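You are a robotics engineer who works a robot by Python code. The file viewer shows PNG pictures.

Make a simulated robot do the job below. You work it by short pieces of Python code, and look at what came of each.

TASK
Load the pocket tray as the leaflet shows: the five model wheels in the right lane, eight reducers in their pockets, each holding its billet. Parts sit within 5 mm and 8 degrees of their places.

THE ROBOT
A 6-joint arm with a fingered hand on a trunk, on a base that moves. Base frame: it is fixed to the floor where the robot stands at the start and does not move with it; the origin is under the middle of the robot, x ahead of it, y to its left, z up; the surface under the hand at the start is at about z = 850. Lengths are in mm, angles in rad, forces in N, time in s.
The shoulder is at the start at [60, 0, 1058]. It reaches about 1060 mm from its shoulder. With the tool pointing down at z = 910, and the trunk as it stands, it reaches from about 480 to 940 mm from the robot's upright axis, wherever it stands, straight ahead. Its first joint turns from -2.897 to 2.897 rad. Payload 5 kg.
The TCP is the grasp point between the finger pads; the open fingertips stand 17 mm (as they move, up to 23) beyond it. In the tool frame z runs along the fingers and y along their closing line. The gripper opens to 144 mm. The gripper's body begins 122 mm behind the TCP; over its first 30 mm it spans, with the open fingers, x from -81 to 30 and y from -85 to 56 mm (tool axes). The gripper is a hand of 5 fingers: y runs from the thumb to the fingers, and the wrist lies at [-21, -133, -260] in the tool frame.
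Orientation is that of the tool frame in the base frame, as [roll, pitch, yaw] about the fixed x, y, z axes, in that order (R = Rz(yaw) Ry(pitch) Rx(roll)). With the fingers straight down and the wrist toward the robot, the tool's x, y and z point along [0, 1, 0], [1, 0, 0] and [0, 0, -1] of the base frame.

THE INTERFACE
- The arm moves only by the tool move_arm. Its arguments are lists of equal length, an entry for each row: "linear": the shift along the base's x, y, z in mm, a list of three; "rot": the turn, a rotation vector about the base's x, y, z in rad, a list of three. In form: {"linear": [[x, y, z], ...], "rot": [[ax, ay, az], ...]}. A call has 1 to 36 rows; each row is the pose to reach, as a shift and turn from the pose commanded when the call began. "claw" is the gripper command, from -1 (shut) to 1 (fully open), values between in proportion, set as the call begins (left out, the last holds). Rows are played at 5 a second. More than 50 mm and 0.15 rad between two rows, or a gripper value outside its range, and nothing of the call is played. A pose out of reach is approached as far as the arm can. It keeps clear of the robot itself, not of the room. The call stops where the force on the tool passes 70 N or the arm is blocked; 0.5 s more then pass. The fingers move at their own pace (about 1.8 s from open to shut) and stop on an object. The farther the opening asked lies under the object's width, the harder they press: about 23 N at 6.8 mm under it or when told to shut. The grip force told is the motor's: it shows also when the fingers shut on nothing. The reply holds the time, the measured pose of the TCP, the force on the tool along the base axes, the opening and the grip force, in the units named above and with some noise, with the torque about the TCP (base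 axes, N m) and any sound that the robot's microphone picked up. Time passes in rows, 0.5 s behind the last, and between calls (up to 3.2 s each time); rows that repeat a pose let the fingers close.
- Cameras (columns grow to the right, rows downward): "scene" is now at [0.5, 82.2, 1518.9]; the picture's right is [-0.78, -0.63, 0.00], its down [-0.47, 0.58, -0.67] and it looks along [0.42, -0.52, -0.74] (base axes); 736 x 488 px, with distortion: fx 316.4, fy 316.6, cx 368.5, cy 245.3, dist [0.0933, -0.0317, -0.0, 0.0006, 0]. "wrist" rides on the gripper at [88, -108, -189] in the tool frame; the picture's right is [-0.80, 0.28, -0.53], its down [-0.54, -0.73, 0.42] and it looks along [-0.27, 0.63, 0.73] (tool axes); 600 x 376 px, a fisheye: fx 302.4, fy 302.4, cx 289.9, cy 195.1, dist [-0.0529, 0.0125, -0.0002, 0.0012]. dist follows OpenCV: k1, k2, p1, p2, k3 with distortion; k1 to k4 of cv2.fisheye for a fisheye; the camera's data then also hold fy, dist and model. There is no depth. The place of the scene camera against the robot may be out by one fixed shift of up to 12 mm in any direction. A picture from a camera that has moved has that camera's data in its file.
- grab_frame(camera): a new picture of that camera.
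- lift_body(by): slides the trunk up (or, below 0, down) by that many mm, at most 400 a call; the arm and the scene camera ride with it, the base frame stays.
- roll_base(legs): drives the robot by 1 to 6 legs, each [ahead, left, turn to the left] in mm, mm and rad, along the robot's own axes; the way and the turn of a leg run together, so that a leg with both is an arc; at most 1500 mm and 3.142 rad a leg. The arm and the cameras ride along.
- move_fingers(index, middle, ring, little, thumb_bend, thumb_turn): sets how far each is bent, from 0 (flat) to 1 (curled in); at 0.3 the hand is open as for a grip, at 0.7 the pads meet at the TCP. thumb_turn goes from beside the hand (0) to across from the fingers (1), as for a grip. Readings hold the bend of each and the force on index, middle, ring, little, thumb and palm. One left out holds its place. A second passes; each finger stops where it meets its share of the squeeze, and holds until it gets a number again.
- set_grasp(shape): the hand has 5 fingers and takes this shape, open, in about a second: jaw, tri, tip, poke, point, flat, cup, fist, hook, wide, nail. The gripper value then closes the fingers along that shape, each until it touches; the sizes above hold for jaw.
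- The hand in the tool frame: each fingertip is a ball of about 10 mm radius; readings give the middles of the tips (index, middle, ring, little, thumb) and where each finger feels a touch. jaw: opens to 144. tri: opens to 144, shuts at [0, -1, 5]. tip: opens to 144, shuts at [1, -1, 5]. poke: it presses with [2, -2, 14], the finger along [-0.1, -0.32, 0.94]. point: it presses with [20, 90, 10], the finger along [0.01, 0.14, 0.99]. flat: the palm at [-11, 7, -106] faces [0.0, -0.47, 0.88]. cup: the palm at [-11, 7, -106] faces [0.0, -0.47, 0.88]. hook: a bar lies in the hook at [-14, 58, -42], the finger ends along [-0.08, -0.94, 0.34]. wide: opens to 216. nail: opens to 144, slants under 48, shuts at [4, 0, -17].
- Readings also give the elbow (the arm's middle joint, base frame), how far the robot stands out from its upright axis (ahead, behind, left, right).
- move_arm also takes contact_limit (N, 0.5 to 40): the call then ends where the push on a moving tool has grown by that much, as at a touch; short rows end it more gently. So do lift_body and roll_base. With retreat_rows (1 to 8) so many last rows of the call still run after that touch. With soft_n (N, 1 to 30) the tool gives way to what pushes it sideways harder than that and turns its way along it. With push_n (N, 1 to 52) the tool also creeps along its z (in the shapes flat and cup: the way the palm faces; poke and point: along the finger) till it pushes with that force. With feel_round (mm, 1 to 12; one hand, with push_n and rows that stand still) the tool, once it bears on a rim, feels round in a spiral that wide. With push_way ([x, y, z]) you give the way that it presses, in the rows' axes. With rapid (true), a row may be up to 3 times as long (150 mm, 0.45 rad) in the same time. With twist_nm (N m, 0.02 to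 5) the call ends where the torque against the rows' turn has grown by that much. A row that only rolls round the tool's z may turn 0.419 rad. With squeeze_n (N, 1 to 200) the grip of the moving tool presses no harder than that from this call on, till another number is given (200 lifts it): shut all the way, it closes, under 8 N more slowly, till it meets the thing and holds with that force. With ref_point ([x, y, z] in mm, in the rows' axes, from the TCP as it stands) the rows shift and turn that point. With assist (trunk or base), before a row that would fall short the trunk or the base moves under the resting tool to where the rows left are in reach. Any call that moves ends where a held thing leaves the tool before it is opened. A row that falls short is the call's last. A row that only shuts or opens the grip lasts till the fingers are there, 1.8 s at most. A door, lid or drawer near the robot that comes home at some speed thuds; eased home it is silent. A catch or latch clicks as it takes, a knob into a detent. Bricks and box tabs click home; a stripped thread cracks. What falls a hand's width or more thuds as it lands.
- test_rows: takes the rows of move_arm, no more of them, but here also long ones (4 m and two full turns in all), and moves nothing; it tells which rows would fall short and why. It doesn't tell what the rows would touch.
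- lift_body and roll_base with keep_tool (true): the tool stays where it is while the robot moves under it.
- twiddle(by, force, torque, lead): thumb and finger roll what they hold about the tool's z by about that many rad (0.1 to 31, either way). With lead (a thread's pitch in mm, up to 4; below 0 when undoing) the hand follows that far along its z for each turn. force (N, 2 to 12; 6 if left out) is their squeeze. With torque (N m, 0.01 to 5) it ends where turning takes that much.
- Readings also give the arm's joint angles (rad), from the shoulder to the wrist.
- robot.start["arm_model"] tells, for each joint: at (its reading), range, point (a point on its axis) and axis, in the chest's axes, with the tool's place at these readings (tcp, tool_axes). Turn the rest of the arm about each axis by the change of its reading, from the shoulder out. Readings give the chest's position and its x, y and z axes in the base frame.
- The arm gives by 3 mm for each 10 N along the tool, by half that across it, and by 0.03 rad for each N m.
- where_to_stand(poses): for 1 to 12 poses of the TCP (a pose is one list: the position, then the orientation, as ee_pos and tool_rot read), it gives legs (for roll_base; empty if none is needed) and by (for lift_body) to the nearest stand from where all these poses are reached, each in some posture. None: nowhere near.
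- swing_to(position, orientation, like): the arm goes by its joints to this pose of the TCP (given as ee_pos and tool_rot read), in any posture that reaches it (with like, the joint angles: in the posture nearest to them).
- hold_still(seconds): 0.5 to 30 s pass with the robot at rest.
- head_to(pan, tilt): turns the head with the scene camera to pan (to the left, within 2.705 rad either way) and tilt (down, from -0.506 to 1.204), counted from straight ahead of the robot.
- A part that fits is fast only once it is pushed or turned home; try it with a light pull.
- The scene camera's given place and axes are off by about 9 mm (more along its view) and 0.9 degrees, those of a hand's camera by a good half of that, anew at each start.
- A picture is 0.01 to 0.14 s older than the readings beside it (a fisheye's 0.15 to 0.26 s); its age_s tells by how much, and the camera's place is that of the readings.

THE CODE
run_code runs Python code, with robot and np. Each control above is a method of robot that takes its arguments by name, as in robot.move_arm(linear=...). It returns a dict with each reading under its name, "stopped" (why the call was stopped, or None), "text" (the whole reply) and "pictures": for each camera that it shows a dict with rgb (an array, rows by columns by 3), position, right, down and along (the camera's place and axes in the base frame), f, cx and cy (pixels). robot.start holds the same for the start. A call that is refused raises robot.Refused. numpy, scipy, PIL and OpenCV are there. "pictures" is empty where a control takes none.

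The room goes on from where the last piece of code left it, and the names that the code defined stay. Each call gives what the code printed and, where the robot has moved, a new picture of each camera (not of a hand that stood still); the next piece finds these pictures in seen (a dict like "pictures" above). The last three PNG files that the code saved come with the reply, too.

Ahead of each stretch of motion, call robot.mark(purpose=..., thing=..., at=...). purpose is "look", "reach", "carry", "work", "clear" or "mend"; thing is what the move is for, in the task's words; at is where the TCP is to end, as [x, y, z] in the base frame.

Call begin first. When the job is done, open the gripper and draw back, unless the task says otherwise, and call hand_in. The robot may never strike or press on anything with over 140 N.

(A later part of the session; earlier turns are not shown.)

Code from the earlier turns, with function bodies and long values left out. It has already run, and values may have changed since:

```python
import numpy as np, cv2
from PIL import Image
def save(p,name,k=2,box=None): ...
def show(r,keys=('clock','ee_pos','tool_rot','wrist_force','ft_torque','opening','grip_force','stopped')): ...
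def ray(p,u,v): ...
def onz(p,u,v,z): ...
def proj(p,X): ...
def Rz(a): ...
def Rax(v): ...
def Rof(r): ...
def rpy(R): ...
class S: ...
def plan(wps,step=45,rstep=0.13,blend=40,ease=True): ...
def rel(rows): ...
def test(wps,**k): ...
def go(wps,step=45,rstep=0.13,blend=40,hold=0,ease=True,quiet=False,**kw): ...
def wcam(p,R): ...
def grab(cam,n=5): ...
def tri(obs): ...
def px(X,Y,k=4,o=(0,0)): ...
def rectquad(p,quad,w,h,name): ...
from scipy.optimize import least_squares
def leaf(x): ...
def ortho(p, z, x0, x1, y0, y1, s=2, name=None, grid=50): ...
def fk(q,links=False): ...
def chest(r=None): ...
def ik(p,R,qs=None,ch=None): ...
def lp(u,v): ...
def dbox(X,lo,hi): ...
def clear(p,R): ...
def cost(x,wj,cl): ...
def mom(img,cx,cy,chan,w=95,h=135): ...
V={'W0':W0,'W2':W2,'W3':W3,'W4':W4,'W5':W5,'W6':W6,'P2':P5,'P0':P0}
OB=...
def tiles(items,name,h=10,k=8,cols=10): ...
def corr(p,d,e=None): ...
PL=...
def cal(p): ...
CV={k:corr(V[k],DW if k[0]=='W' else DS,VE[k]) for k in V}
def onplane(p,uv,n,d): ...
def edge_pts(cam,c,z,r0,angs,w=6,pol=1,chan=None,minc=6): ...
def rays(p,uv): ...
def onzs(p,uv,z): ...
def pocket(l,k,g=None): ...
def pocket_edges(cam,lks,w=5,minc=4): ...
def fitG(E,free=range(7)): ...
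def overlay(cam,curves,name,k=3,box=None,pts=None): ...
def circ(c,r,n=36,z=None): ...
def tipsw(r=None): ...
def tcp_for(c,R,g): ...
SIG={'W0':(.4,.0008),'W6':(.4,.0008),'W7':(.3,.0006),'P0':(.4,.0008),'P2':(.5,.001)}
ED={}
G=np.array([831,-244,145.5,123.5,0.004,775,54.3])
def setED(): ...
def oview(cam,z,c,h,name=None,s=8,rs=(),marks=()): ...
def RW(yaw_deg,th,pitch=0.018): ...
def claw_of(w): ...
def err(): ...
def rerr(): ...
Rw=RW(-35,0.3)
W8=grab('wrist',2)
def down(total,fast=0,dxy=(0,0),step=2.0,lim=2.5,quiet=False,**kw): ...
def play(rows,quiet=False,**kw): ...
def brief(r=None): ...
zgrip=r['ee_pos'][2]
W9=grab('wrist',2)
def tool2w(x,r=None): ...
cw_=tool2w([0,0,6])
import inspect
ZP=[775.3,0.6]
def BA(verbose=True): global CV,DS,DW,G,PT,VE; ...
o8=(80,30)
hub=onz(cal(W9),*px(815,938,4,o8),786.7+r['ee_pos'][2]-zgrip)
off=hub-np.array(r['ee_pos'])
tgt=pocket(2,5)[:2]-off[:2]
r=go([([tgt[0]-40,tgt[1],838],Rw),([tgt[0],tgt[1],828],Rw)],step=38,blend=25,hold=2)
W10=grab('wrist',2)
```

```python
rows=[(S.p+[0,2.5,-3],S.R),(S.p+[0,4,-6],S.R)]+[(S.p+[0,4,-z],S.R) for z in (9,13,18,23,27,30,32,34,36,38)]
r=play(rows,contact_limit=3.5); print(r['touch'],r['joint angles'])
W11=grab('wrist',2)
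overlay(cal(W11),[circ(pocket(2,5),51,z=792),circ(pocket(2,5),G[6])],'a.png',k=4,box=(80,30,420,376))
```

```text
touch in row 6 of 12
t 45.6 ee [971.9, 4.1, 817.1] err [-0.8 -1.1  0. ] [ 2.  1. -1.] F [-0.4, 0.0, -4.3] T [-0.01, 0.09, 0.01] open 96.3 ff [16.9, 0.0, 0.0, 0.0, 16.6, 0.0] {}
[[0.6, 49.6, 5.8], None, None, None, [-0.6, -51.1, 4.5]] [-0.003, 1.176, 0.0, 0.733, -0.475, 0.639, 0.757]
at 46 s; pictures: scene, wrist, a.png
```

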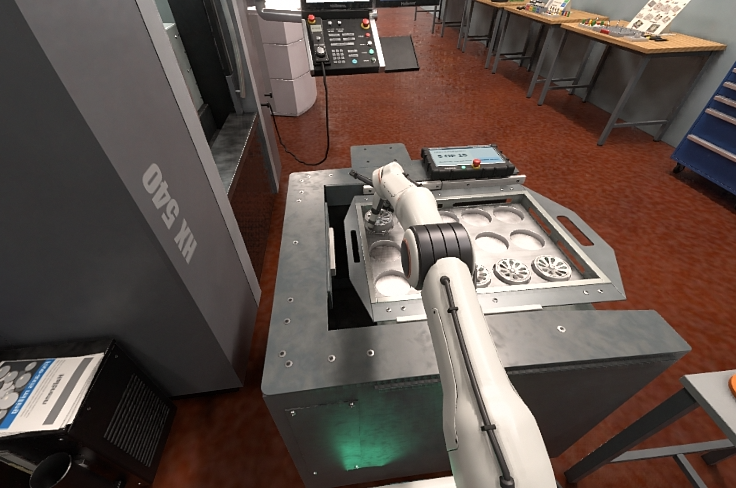

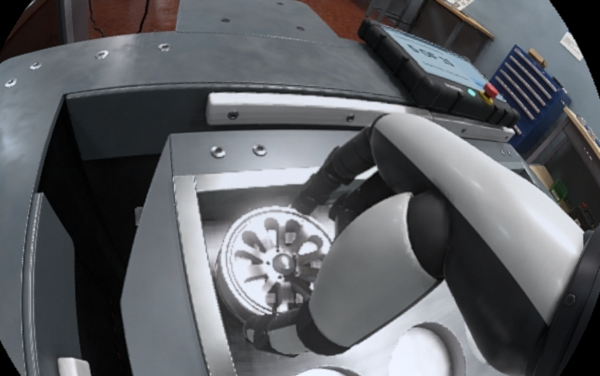

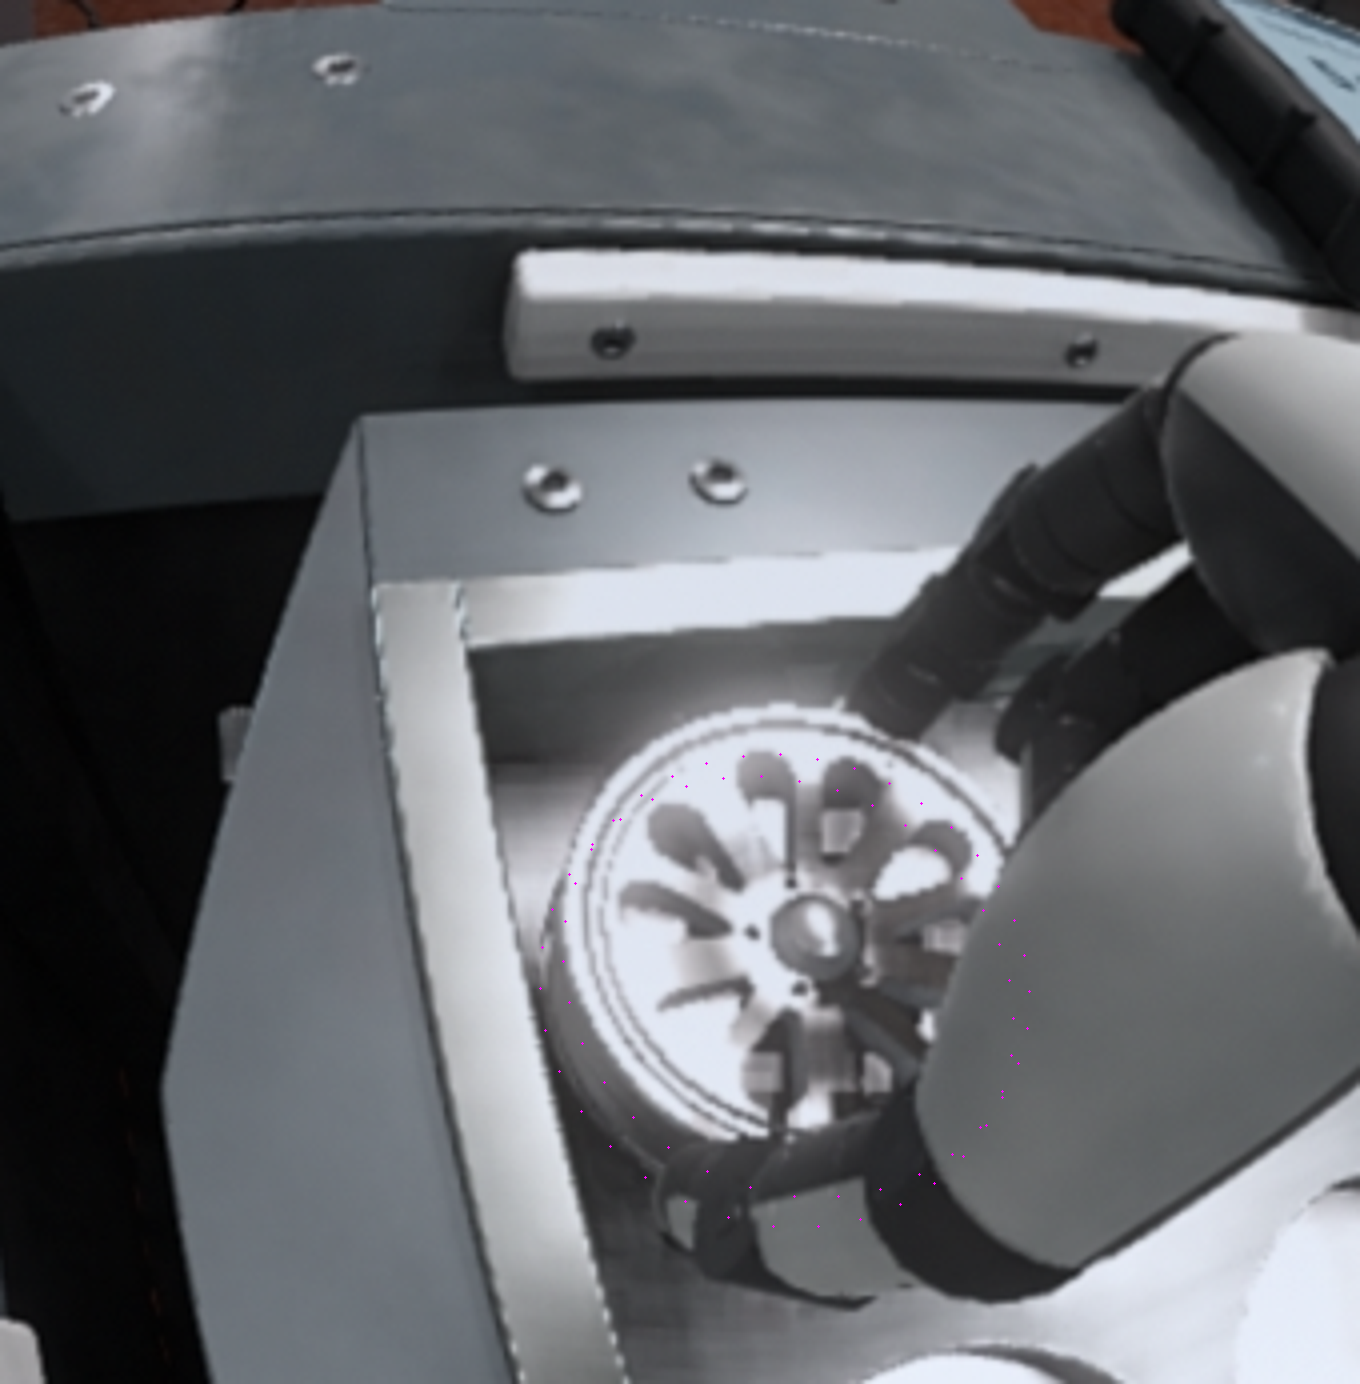

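```python
V['W10']=W10; V['W11']=W11; SIG['W10']=SIG['W11']=(.4,.0008)
for f,uv in {'f5':(526,529),'f4':(688,522),'r5':(586,382),'r4':(1051,385)}.items(): OB[f]['W10']=px(*uv,4,o8)
for f,uv in {'f5':(552,486),'f4':(719,481),'r5':(613,340),'r4':(1081,351)}.items(): OB[f]['W11']=px(*uv,4,o8)
OB['r5']['W9']=px(790,0,4,o8); del OB['r5']['W9']
print([ (proj(cal(W10),PT[f])-OB[f]['W10']).round(1) for f in('f5','f4','r5','r4')],[ (proj(cal(W11),PT[f])-OB[f]['W11']).round(1) for f in('f5','f4','r5','r4')])
BA(); print(pocket(2,5))
ims=[oview(CV['W10'],775.4,pocket(2,5),80,s=4.5,rs=(54.6,)),oview(CV['W11'],775.4,pocket(2,5),80,s=4.5,rs=(54.6,)),oview(CV['W9'],775.4,pocket(2,5),80,s=4.5,rs=(54.6,)),oview(CV['W9'],775.4,pocket(0,5),80,s=4.5,rs=(54.6,))]
Image.fromarray(np.vstack([np.hstack(ims[:2]),np.hstack(ims[2:])])).save('a.png')
```

```text
[array([[-2.4,  0.4]]), array([[-3. , -0.2]]), array([[-2.8,  1. ]]), array([[-2.3,  0.9]])] [array([[-0.6, -0.2]]), array([[-1.6, -0.8]]), array([[-1.3,  0.5]]), array([[-1.3,  0.6]])]
DW [ 2.6827 -0.5837  1.4128 -0.0032  0.0057 -0.0033] sd [0.8621 1.1331 0.6217 0.0012 0.0011 0.001 ]
DS [-4.6902  6.2889 21.1655  0.0161  0.0149  0.0131]
G [ 827.992 -247.653  143.736  123.501    0.001  775.267   54.665] sd [1.06 1.2  0.42 0.22 0.   0.57 0.21]
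W0 rms 0.3 [ 0.0784 -0.4423 -0.0051 -0.001   0.0002  0.0004] [('n2', [0.1, -1.1])]
W2 rms 0.28 [-0.7173  2.4321 -0.0476  0.0015 -0.0009  0.0019] []
W2e edge med 0.04 mad 0.45
W3 rms 0.37 [-0.6202 -1.3035 -0.1512 -0.0003  0.0012  0.003 ] [('Lx1', [-1.0, -0.8]), ('Lb2', [0.0, -1.1])]
W4 rms 0.26 [ 0.2586 -0.1845 -0.3164  0.0009 -0.0013 -0.0001] []
W5 rms 0.09 [-0.6049  0.1689  0.1428 -0.0011 -0.0002 -0.0007] []
W6 rms 0.29 [ 0.1442  0.126   0.1547  0.     -0.0002 -0.0006] [('h1', [1.0, -0.3])]
W6e edge med 0.07 mad 0.73
P2 rms 0.29 [ 0.2078  0.0496 -0.0041 -0.0001 -0.0009  0.0001] [('h5', [-0.9, 1.1])]
P2e edge med -0.13 mad 0.77
P0 rms 0.22 [-0.1065  0.068  -0.0026  0.0004  0.0003 -0.0001] []
W7 rms 0.29 [-0.4284 -0.3934 -0.1579 -0.0003  0.0005 -0.0009] []
W7e edge med 0.07 mad 0.89
W8 rms 0.41 [ 0.3894  0.254   0.3152  0.0001 -0.001   0.0006] []
W8e edge med -0.34 mad 0.91
W9 rms 0.19 [ 0.1173 -0.0828  0.2312  0.0001 -0.0005 -0.0001] []
W9e edge med -0.39 mad 0.92
W10 rms 0.13 [-0.0562  1.1303 -0.337   0.0007  0.0003  0.0004] []
W11 rms 0.16 [ 0.1004 -0.0638 -0.0198  0.     -0.     -0.    ] []
[971.37491151  -0.44636706 775.26654797]
at 46 s; pictures: a.png
```

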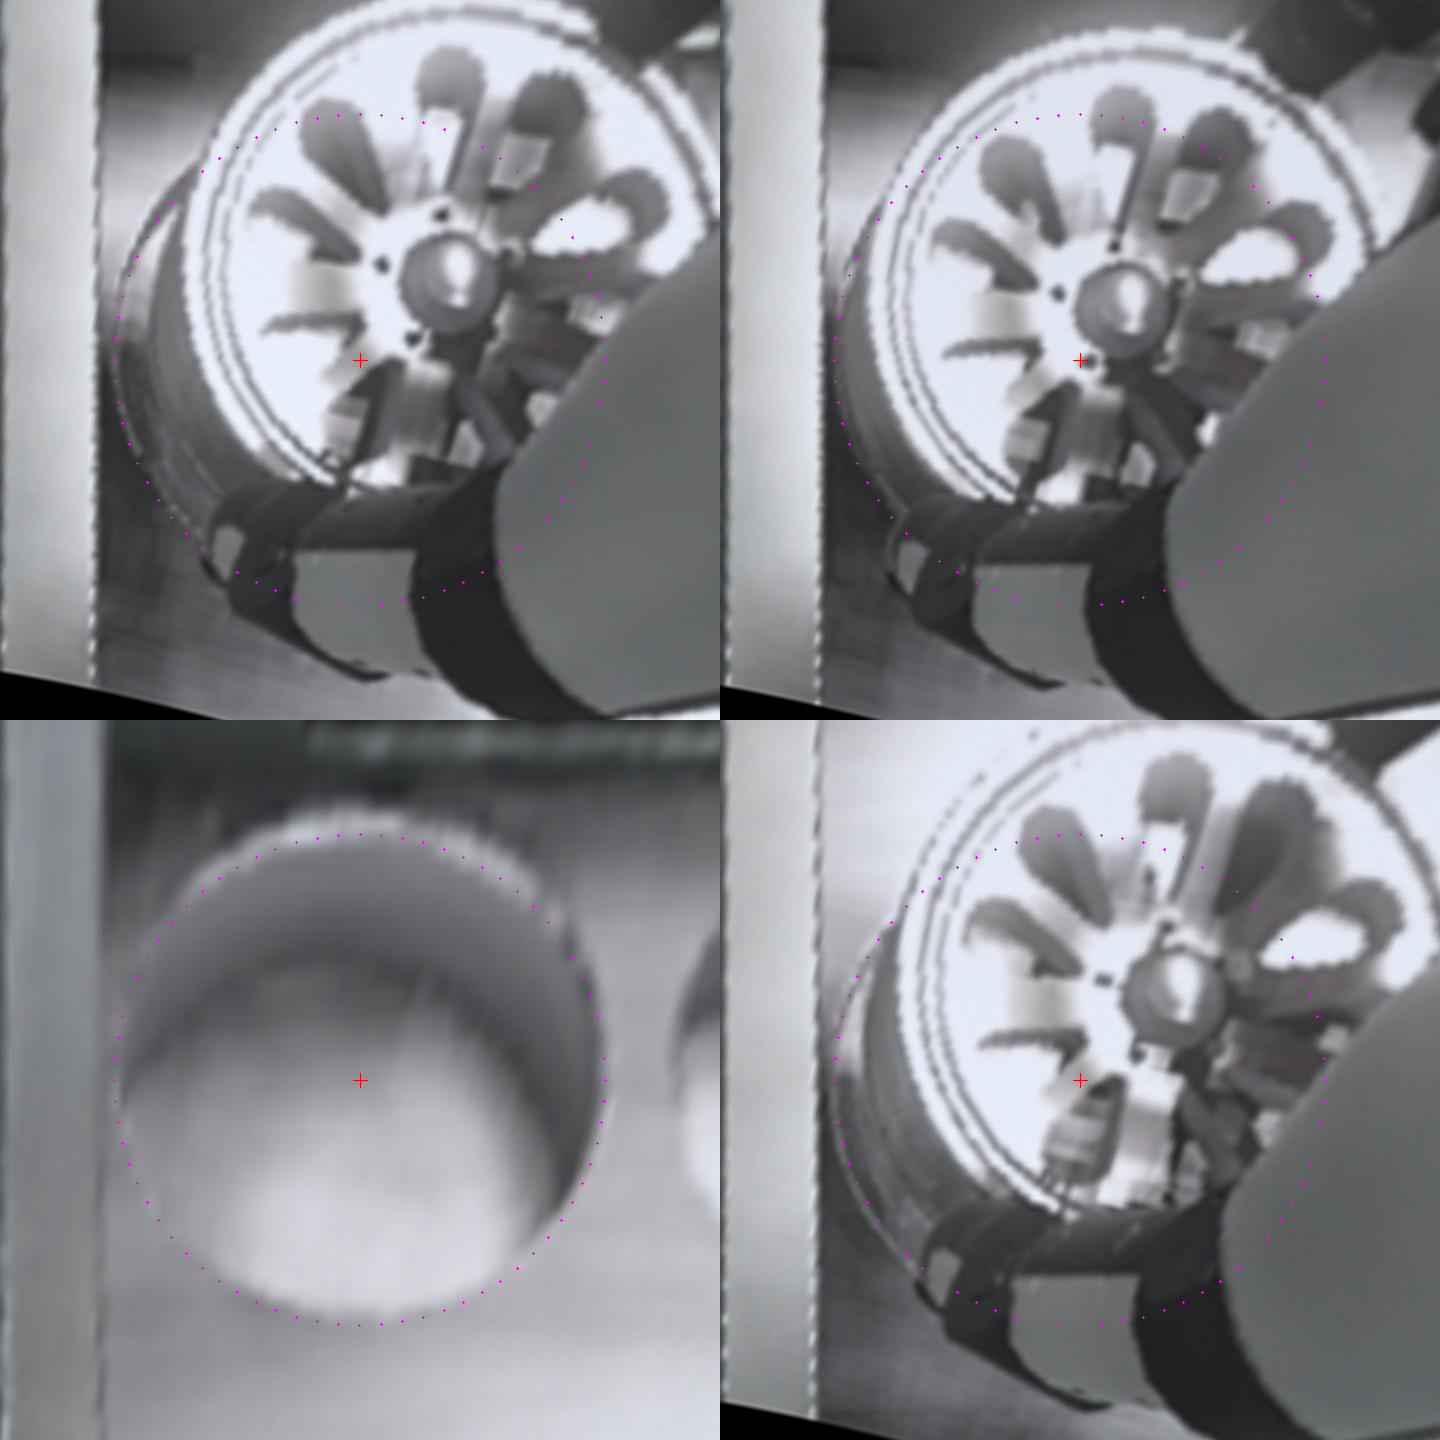

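```python
S.p=S.p+[-0.9,-1.2,0]
rows=[(S.p+[0.5,-1,1.5],S.R),(S.p+[2.3,-3.9,1.5],S.R),(S.p+[2.3,-3.9,1.0],S.R)]+[(S.p+[2.3,-3.9,-z],S.R) for z in (1,4,8,12,16,19,21,23,25,27)]
r=play(rows,contact_limit=4); print(r['touch'],r['joint angles'])
W12=grab('wrist',2)
overlay(cal(W12),[circ(pocket(2,5),51,z=792),circ(pocket(2,5),G[6])],'a.png',k=4,box=(80,30,420,376))
```

```text
touch in row 13 of 13
t 48.9 ee [973.6, 0.4, 793.9] err [-0.5  0.3  0. ] [ 1. -0. -0.] F [-0.7, 0.7, -4.2] T [0.02, 0.04, 0.01] open 96.3 ff [16.2, 0.0, 0.0, 0.0, 17.1, 0.0] {}
[[0.1, 50.0, 6.0], None, None, None, [1.5, -51.6, 5.0]] [0.002, 1.215, 0.0, 0.716, -0.475, 0.611, 0.77]
at 49 s; pictures: scene, wrist, a.png
```

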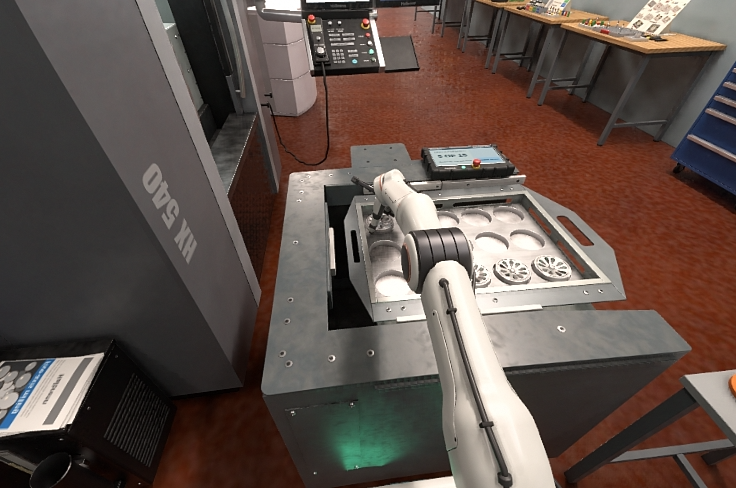

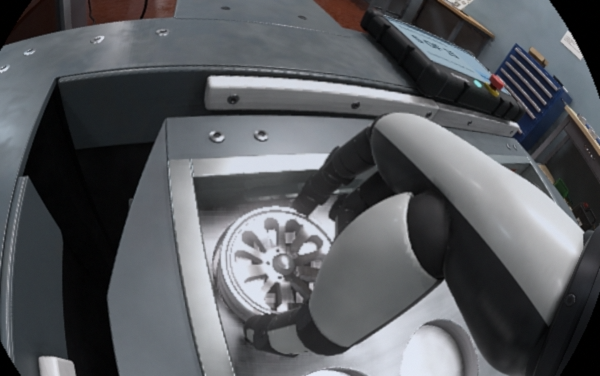

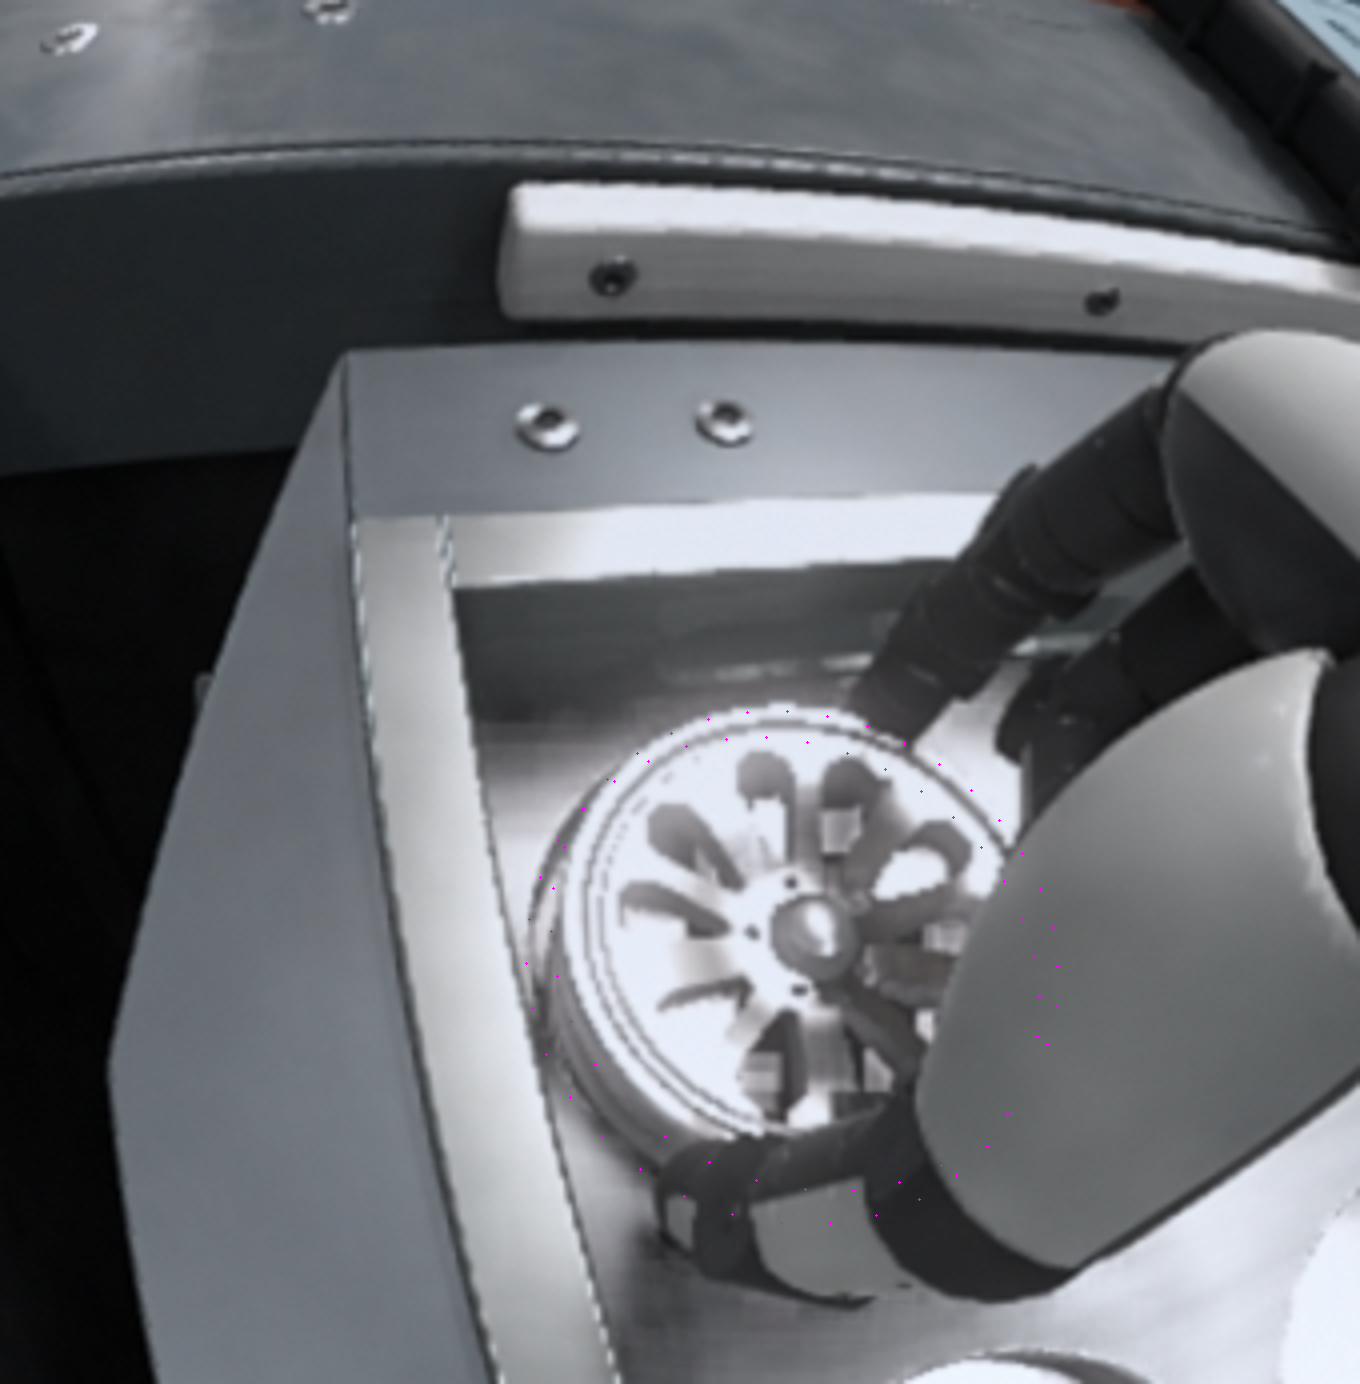

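```python
def ikpath(rows,ch=None):
    q=np.array(S.last['joint angles']); Q=[]; es=[]
    for p_,R_ in rows: q,e=ik(p_,R_,q,ch); Q.append(q); es.append(e)
    Q=np.array(Q); d=np.abs(np.diff(np.vstack([S.last['joint angles'],Q]),axis=0)).max(0)
    print('ik err',round(max(es),1),'max step',d.round(2),'min',Q.min(0).round(2),'max',Q.max(0).round(2)); return Q
gw=np.array([0,-0.5,5.5])
print({k:PT[k].round(1) for k in('h1','h2','h3','h4')})
c4=np.r_[PT['h4'][:2],775.3]
R4=RW(-42,0.3)
pg=tcp_for(c4+[0,0,13.4],R4,gw)
wps=[(S.p+[0,0,45],S.R),(pg+[0,0,48],R4),(pg+[0,0,19],R4)]
rows=plan(wps,step=38,blend=22); ikpath(rows)
rows2=plan([(S.p+[0,0,45],S.R),(tcp_for(c4+[0,0,61],Rw,gw),Rw),(tcp_for(c4+[0,0,32],Rw,gw),Rw)],step=38,blend=22); ikpath(rows2)
```

```text
{'h1': array([ 682.5, -494.2,  786.5]), 'h2': array([ 683.3, -371.2,  786.4]), 'h3': array([ 683.5, -247.7,  786.4]), 'h4': array([ 684. , -123.7,  786.4])}
ik err 0.0 max step [0.04 0.14 0.   0.24 0.4  0.12 0.39] min [-0.    0.41  0.    0.71 -2.3   0.11  0.75] max [ 0.23  1.2   0.    2.05 -0.47  0.64  2.81]
ik err 0.0 max step [0.04 0.14 0.   0.24 0.33 0.13 0.31] min [-0.    0.42  0.    0.71 -0.59 -0.09  0.68] max [ 0.27  1.2   0.    2.04 -0.19  0.64  1.06]
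at 49 s; pictures: none, as the robot has not moved
```

```python
robot.mark(purpose="clear",thing="model wheel",at=(S.p+[0,0,45]).round().tolist())
r=play([(S.p+[0,0,0.3],S.R)]*2,claw=claw_of(110))
pg=tcp_for(c4+[0,0,13.4],Rw,gw)
robot.mark(purpose="reach",thing="model wheel",at=pg.round().tolist())
r=go([(S.p+[0,0,46],S.R),(pg+[0,0,46],Rw),(pg+[0,0,19],Rw)],step=36,blend=20,hold=1)
print(r['joint angles'],tipsw().round(1)[[0,4]])
W13=grab('wrist',2)
overlay(cal(W13),[circ(c4,51,z=792),circ(pocket(2,4),G[6]),circ(pocket(2,5),51,z=792),tipsw()],'a.png',k=4,box=(80,30,420,376))
```

```text
t 50.6 ee [973.6, 0.7, 793.5] err [-0.5  0.6 -0.7] [ 2.  0. -1.] F [-0.9, -0.3, 0.6] T [0.01, -0.06, -0.1] open 113.9 ff [1.7, 0.0, 0.0, 0.0, 0.0, 0.1] {}
t 53.8 ee [683.4, -125.7, 815.1] err [ 0.  -0.5  2.1] [1. 2. 2.] F [0.5, 0.3, 0.0] T [0.02, 0.0, 0.02] open 112.4 ff [0.0, 0.0, 0.0, 0.0, 0.0, 0.0] {}
[0.272, 0.457, 0.0, 2.035, -0.284, -0.084, 0.77] [[ 737.9 -161.9  810.8]
 [ 628.4  -86.1  810. ]]
at 54 s; pictures: scene, wrist, a.png
```

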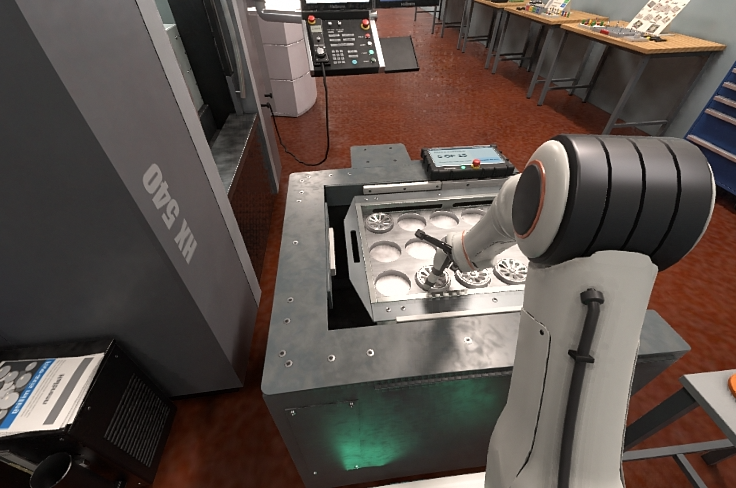

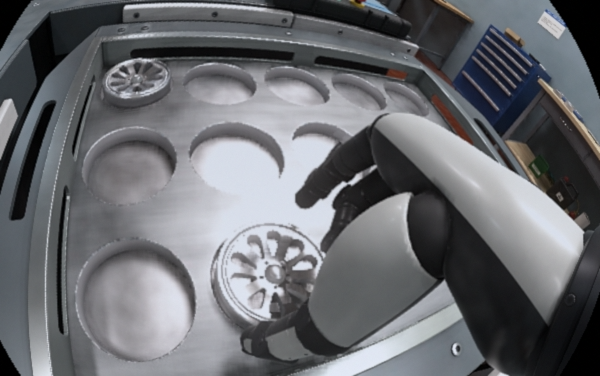

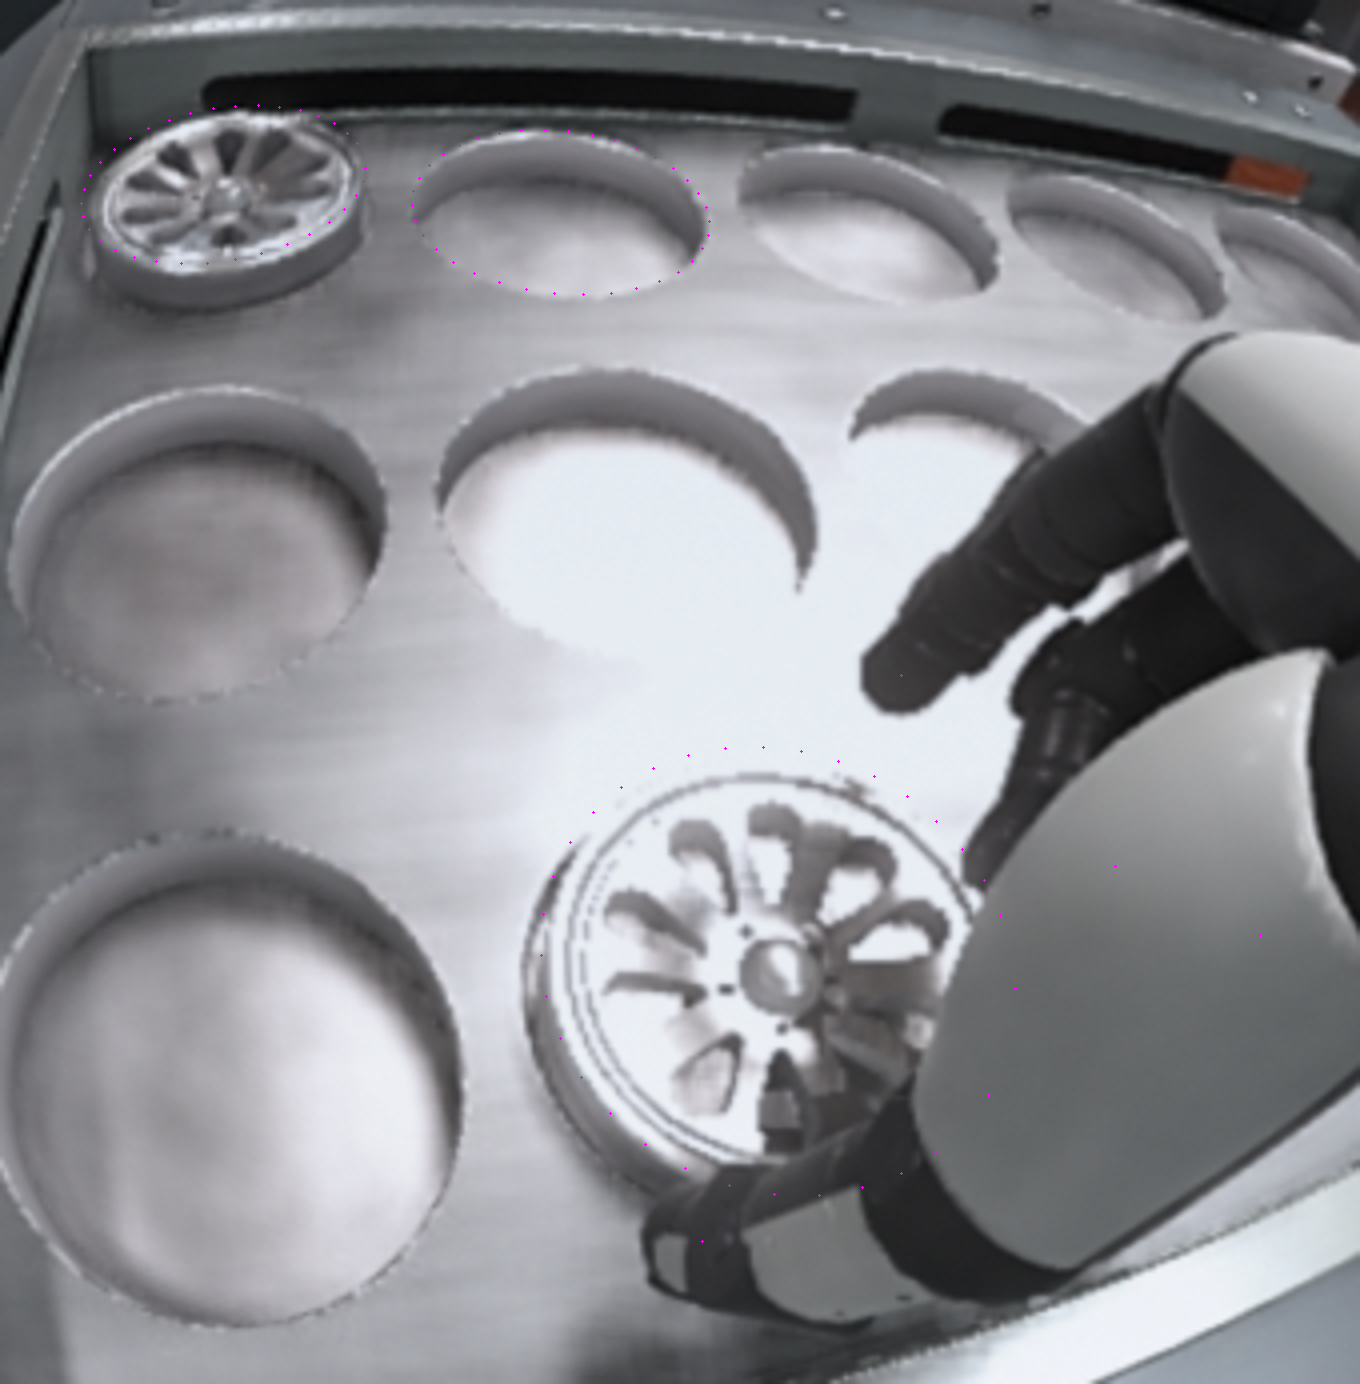

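```python
hub=onz(cal(W13),*px(779,976,4,o8),786.4); print(hub.round(1))
def wheel_grip(c,R):
    pg=tcp_for([c[0],c[1],788.7],R,gw); z0=S.p[2]
    zs=[z for z in np.arange(z0-5,pg[2]+4,-5)]+[pg[2]+2,pg[2],pg[2]-2,pg[2]-4]
    r=play([(np.array([pg[0],pg[1],z]),R) for z in zs],contact_limit=2.5); print('touch',r.get('touch'))
    assert r['ee_pos'][2]<pg[2]+1.5,'high'
    r=play([(S.p+[0,0,0.7],S.R)]*4,claw=claw_of(85),squeeze_n=18); print('grip',r.get('touch'))
    assert 93<r['opening']<101
    return r
r=wheel_grip(hub,Rw); zgrip=r['ee_pos'][2]
off=hub-np.array(r['ee_pos']); print('off',off)
pk=pocket(2,4)+[1.2,0,0]
robot.mark(purpose="carry",thing="model wheel",at=[round(pk[0]),round(pk[1]),794])
r=play([(S.p+[0,0,z],S.R) for z in (4,13,25,36)]); assert r['wrist_force'][2]<-4
print(r['touch'])
W14=grab('wrist',2)
overlay(cal(W14),[circ(np.array(r['ee_pos'])+off+[0,0,3.5],51),circ(pocket(0,4),G[6]),circ(pocket(2,4),G[6])],'a.png',k=4,box=(80,30,420,376))
```

```text
[ 681.9 -122.5  786.4]
touch in row 6 of 6
t 55.7 ee [680.4, -123.1, 792.9] err [-0.9  1.   0. ] [ 2.  1. -1.] F [-0.9, 0.4, 1.2] T [0.03, 0.04, 0.01] open 112.4 ff [0.0, 0.0, 0.1, 0.0, 0.7, 0.0] {}
touch [None, None, None, None, [-8.6, -74.3, 15.6]]
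t 57.4 ee [681.0, -123.3, 795.2] err [-0.3  0.8  1.6] [ 2.  1. -1.] F [0.9, -0.5, -0.4] T [0.05, 0.03, -0.05] open 97.1 ff [17.0, 0.0, 0.0, 0.0, 16.3, 0.0] {'mean force': [1.03, -0.92, -0.22]}
grip [[0.7, 50.7, 5.4], None, None, None, [0.2, -50.2, 5.4]]
off [ 0.93553729  0.7747539  -8.8       ]
t 59.4 ee [680.6, -123.6, 828.6] err [-0.7  0.5 -1. ] [ 1. -0. -1.] F [-0.3, 0.2, -6.6] T [-0.02, -0.03, -0.01] open 97.1 ff [16.3, 0.0, 0.0, 0.0, 16.5, 0.0] {}
[[-0.1, 50.5, 6.6], None, None, None, [0.0, -50.4, 5.0]]
at 59 s; pictures: scene, wrist, a.png
```

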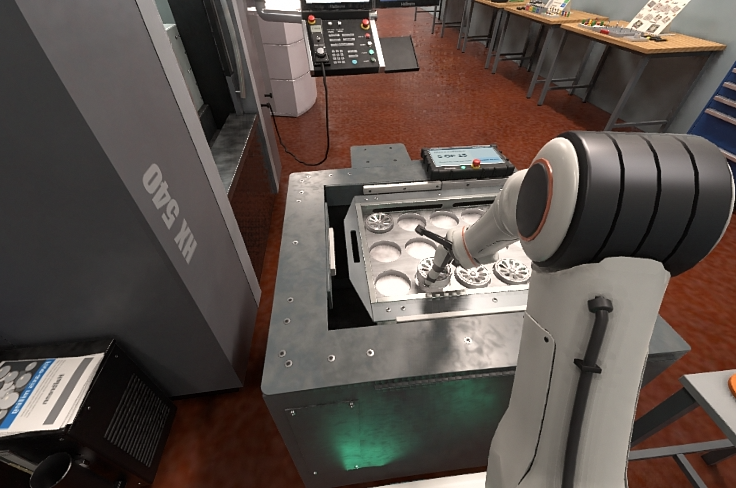

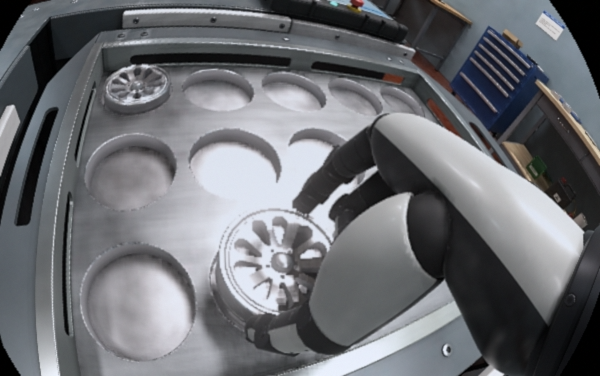

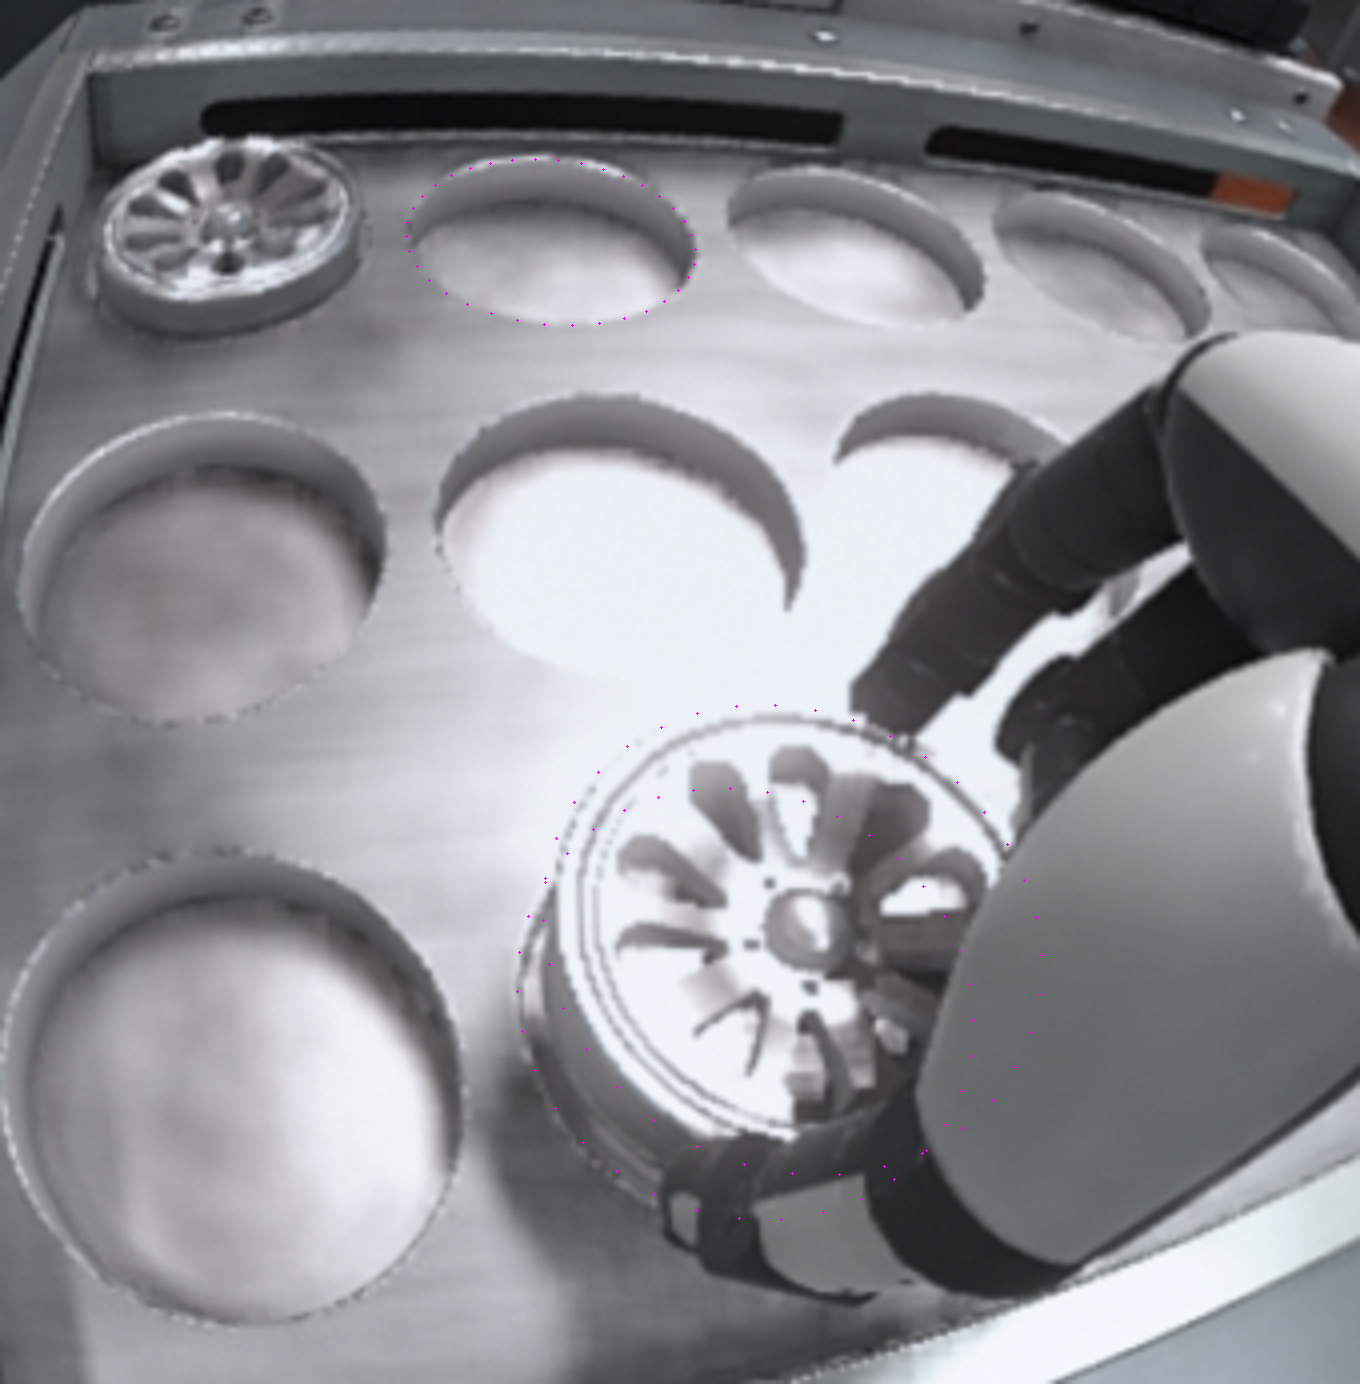

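```python
hub=onz(cal(W14),*px(808,929,4,o8),786.4+r['ee_pos'][2]-zgrip); off=hub-np.array(r['ee_pos']); print(off.round(1))
def wheel_place(pk,off,R,zgrip):
    t=pk[:2]-off[:2]
    r=go([([S.p[0]+40,S.p[1]+(t[1]-S.p[1])*.14,zgrip+44],None),([t[0]-30,t[1],zgrip+44],R),([t[0],t[1],zgrip+34],R)],step=38,blend=25)
    zs=[31,28,25,22,18,13,8,4,2,0,-2,-4]
    r=play([(np.array([t[0],t[1],zgrip+z]),R) for z in zs],contact_limit=4)
    print('height over grip',round(r['ee_pos'][2]-zgrip,1),'target',t.round(1),r['touch'])
    return r
r=wheel_place(pk,off,Rw,zgrip)
W15=grab('wrist',2)
overlay(cal(W15),[circ(pk,51,z=790),circ(pk,G[6])],'a.png',k=4,box=(80,30,420,376))
```

```text
[ 0.7 -1.  -8.8]
t 62.2 ee [972.1, -120.9, 827.0] err [ 0.   2.  -2.2] [-3.  3. -2.] F [0.6, 0.7, -7.3] T [-0.01, 0.0, 0.02] open 96.9 ff [16.2, 0.1, 0.0, 0.0, 16.2, 0.0] {}
touch in row 12 of 12
t 65.3 ee [973.1, -122.9, 794.7] err [1. 0. 0.] [ 1.  1. -0.] F [-0.5, 0.4, -4.4] T [0.08, 0.04, -0.05] open 96.8 ff [16.3, 0.1, 0.1, 0.0, 16.4, 0.0] {}
height over grip -0.5 target [ 972.1 -122.9] [[-0.6, 51.2, 5.5], None, None, None, [1.0, -50.3, 4.3]]
at 65 s; pictures: scene, wrist, a.png
```

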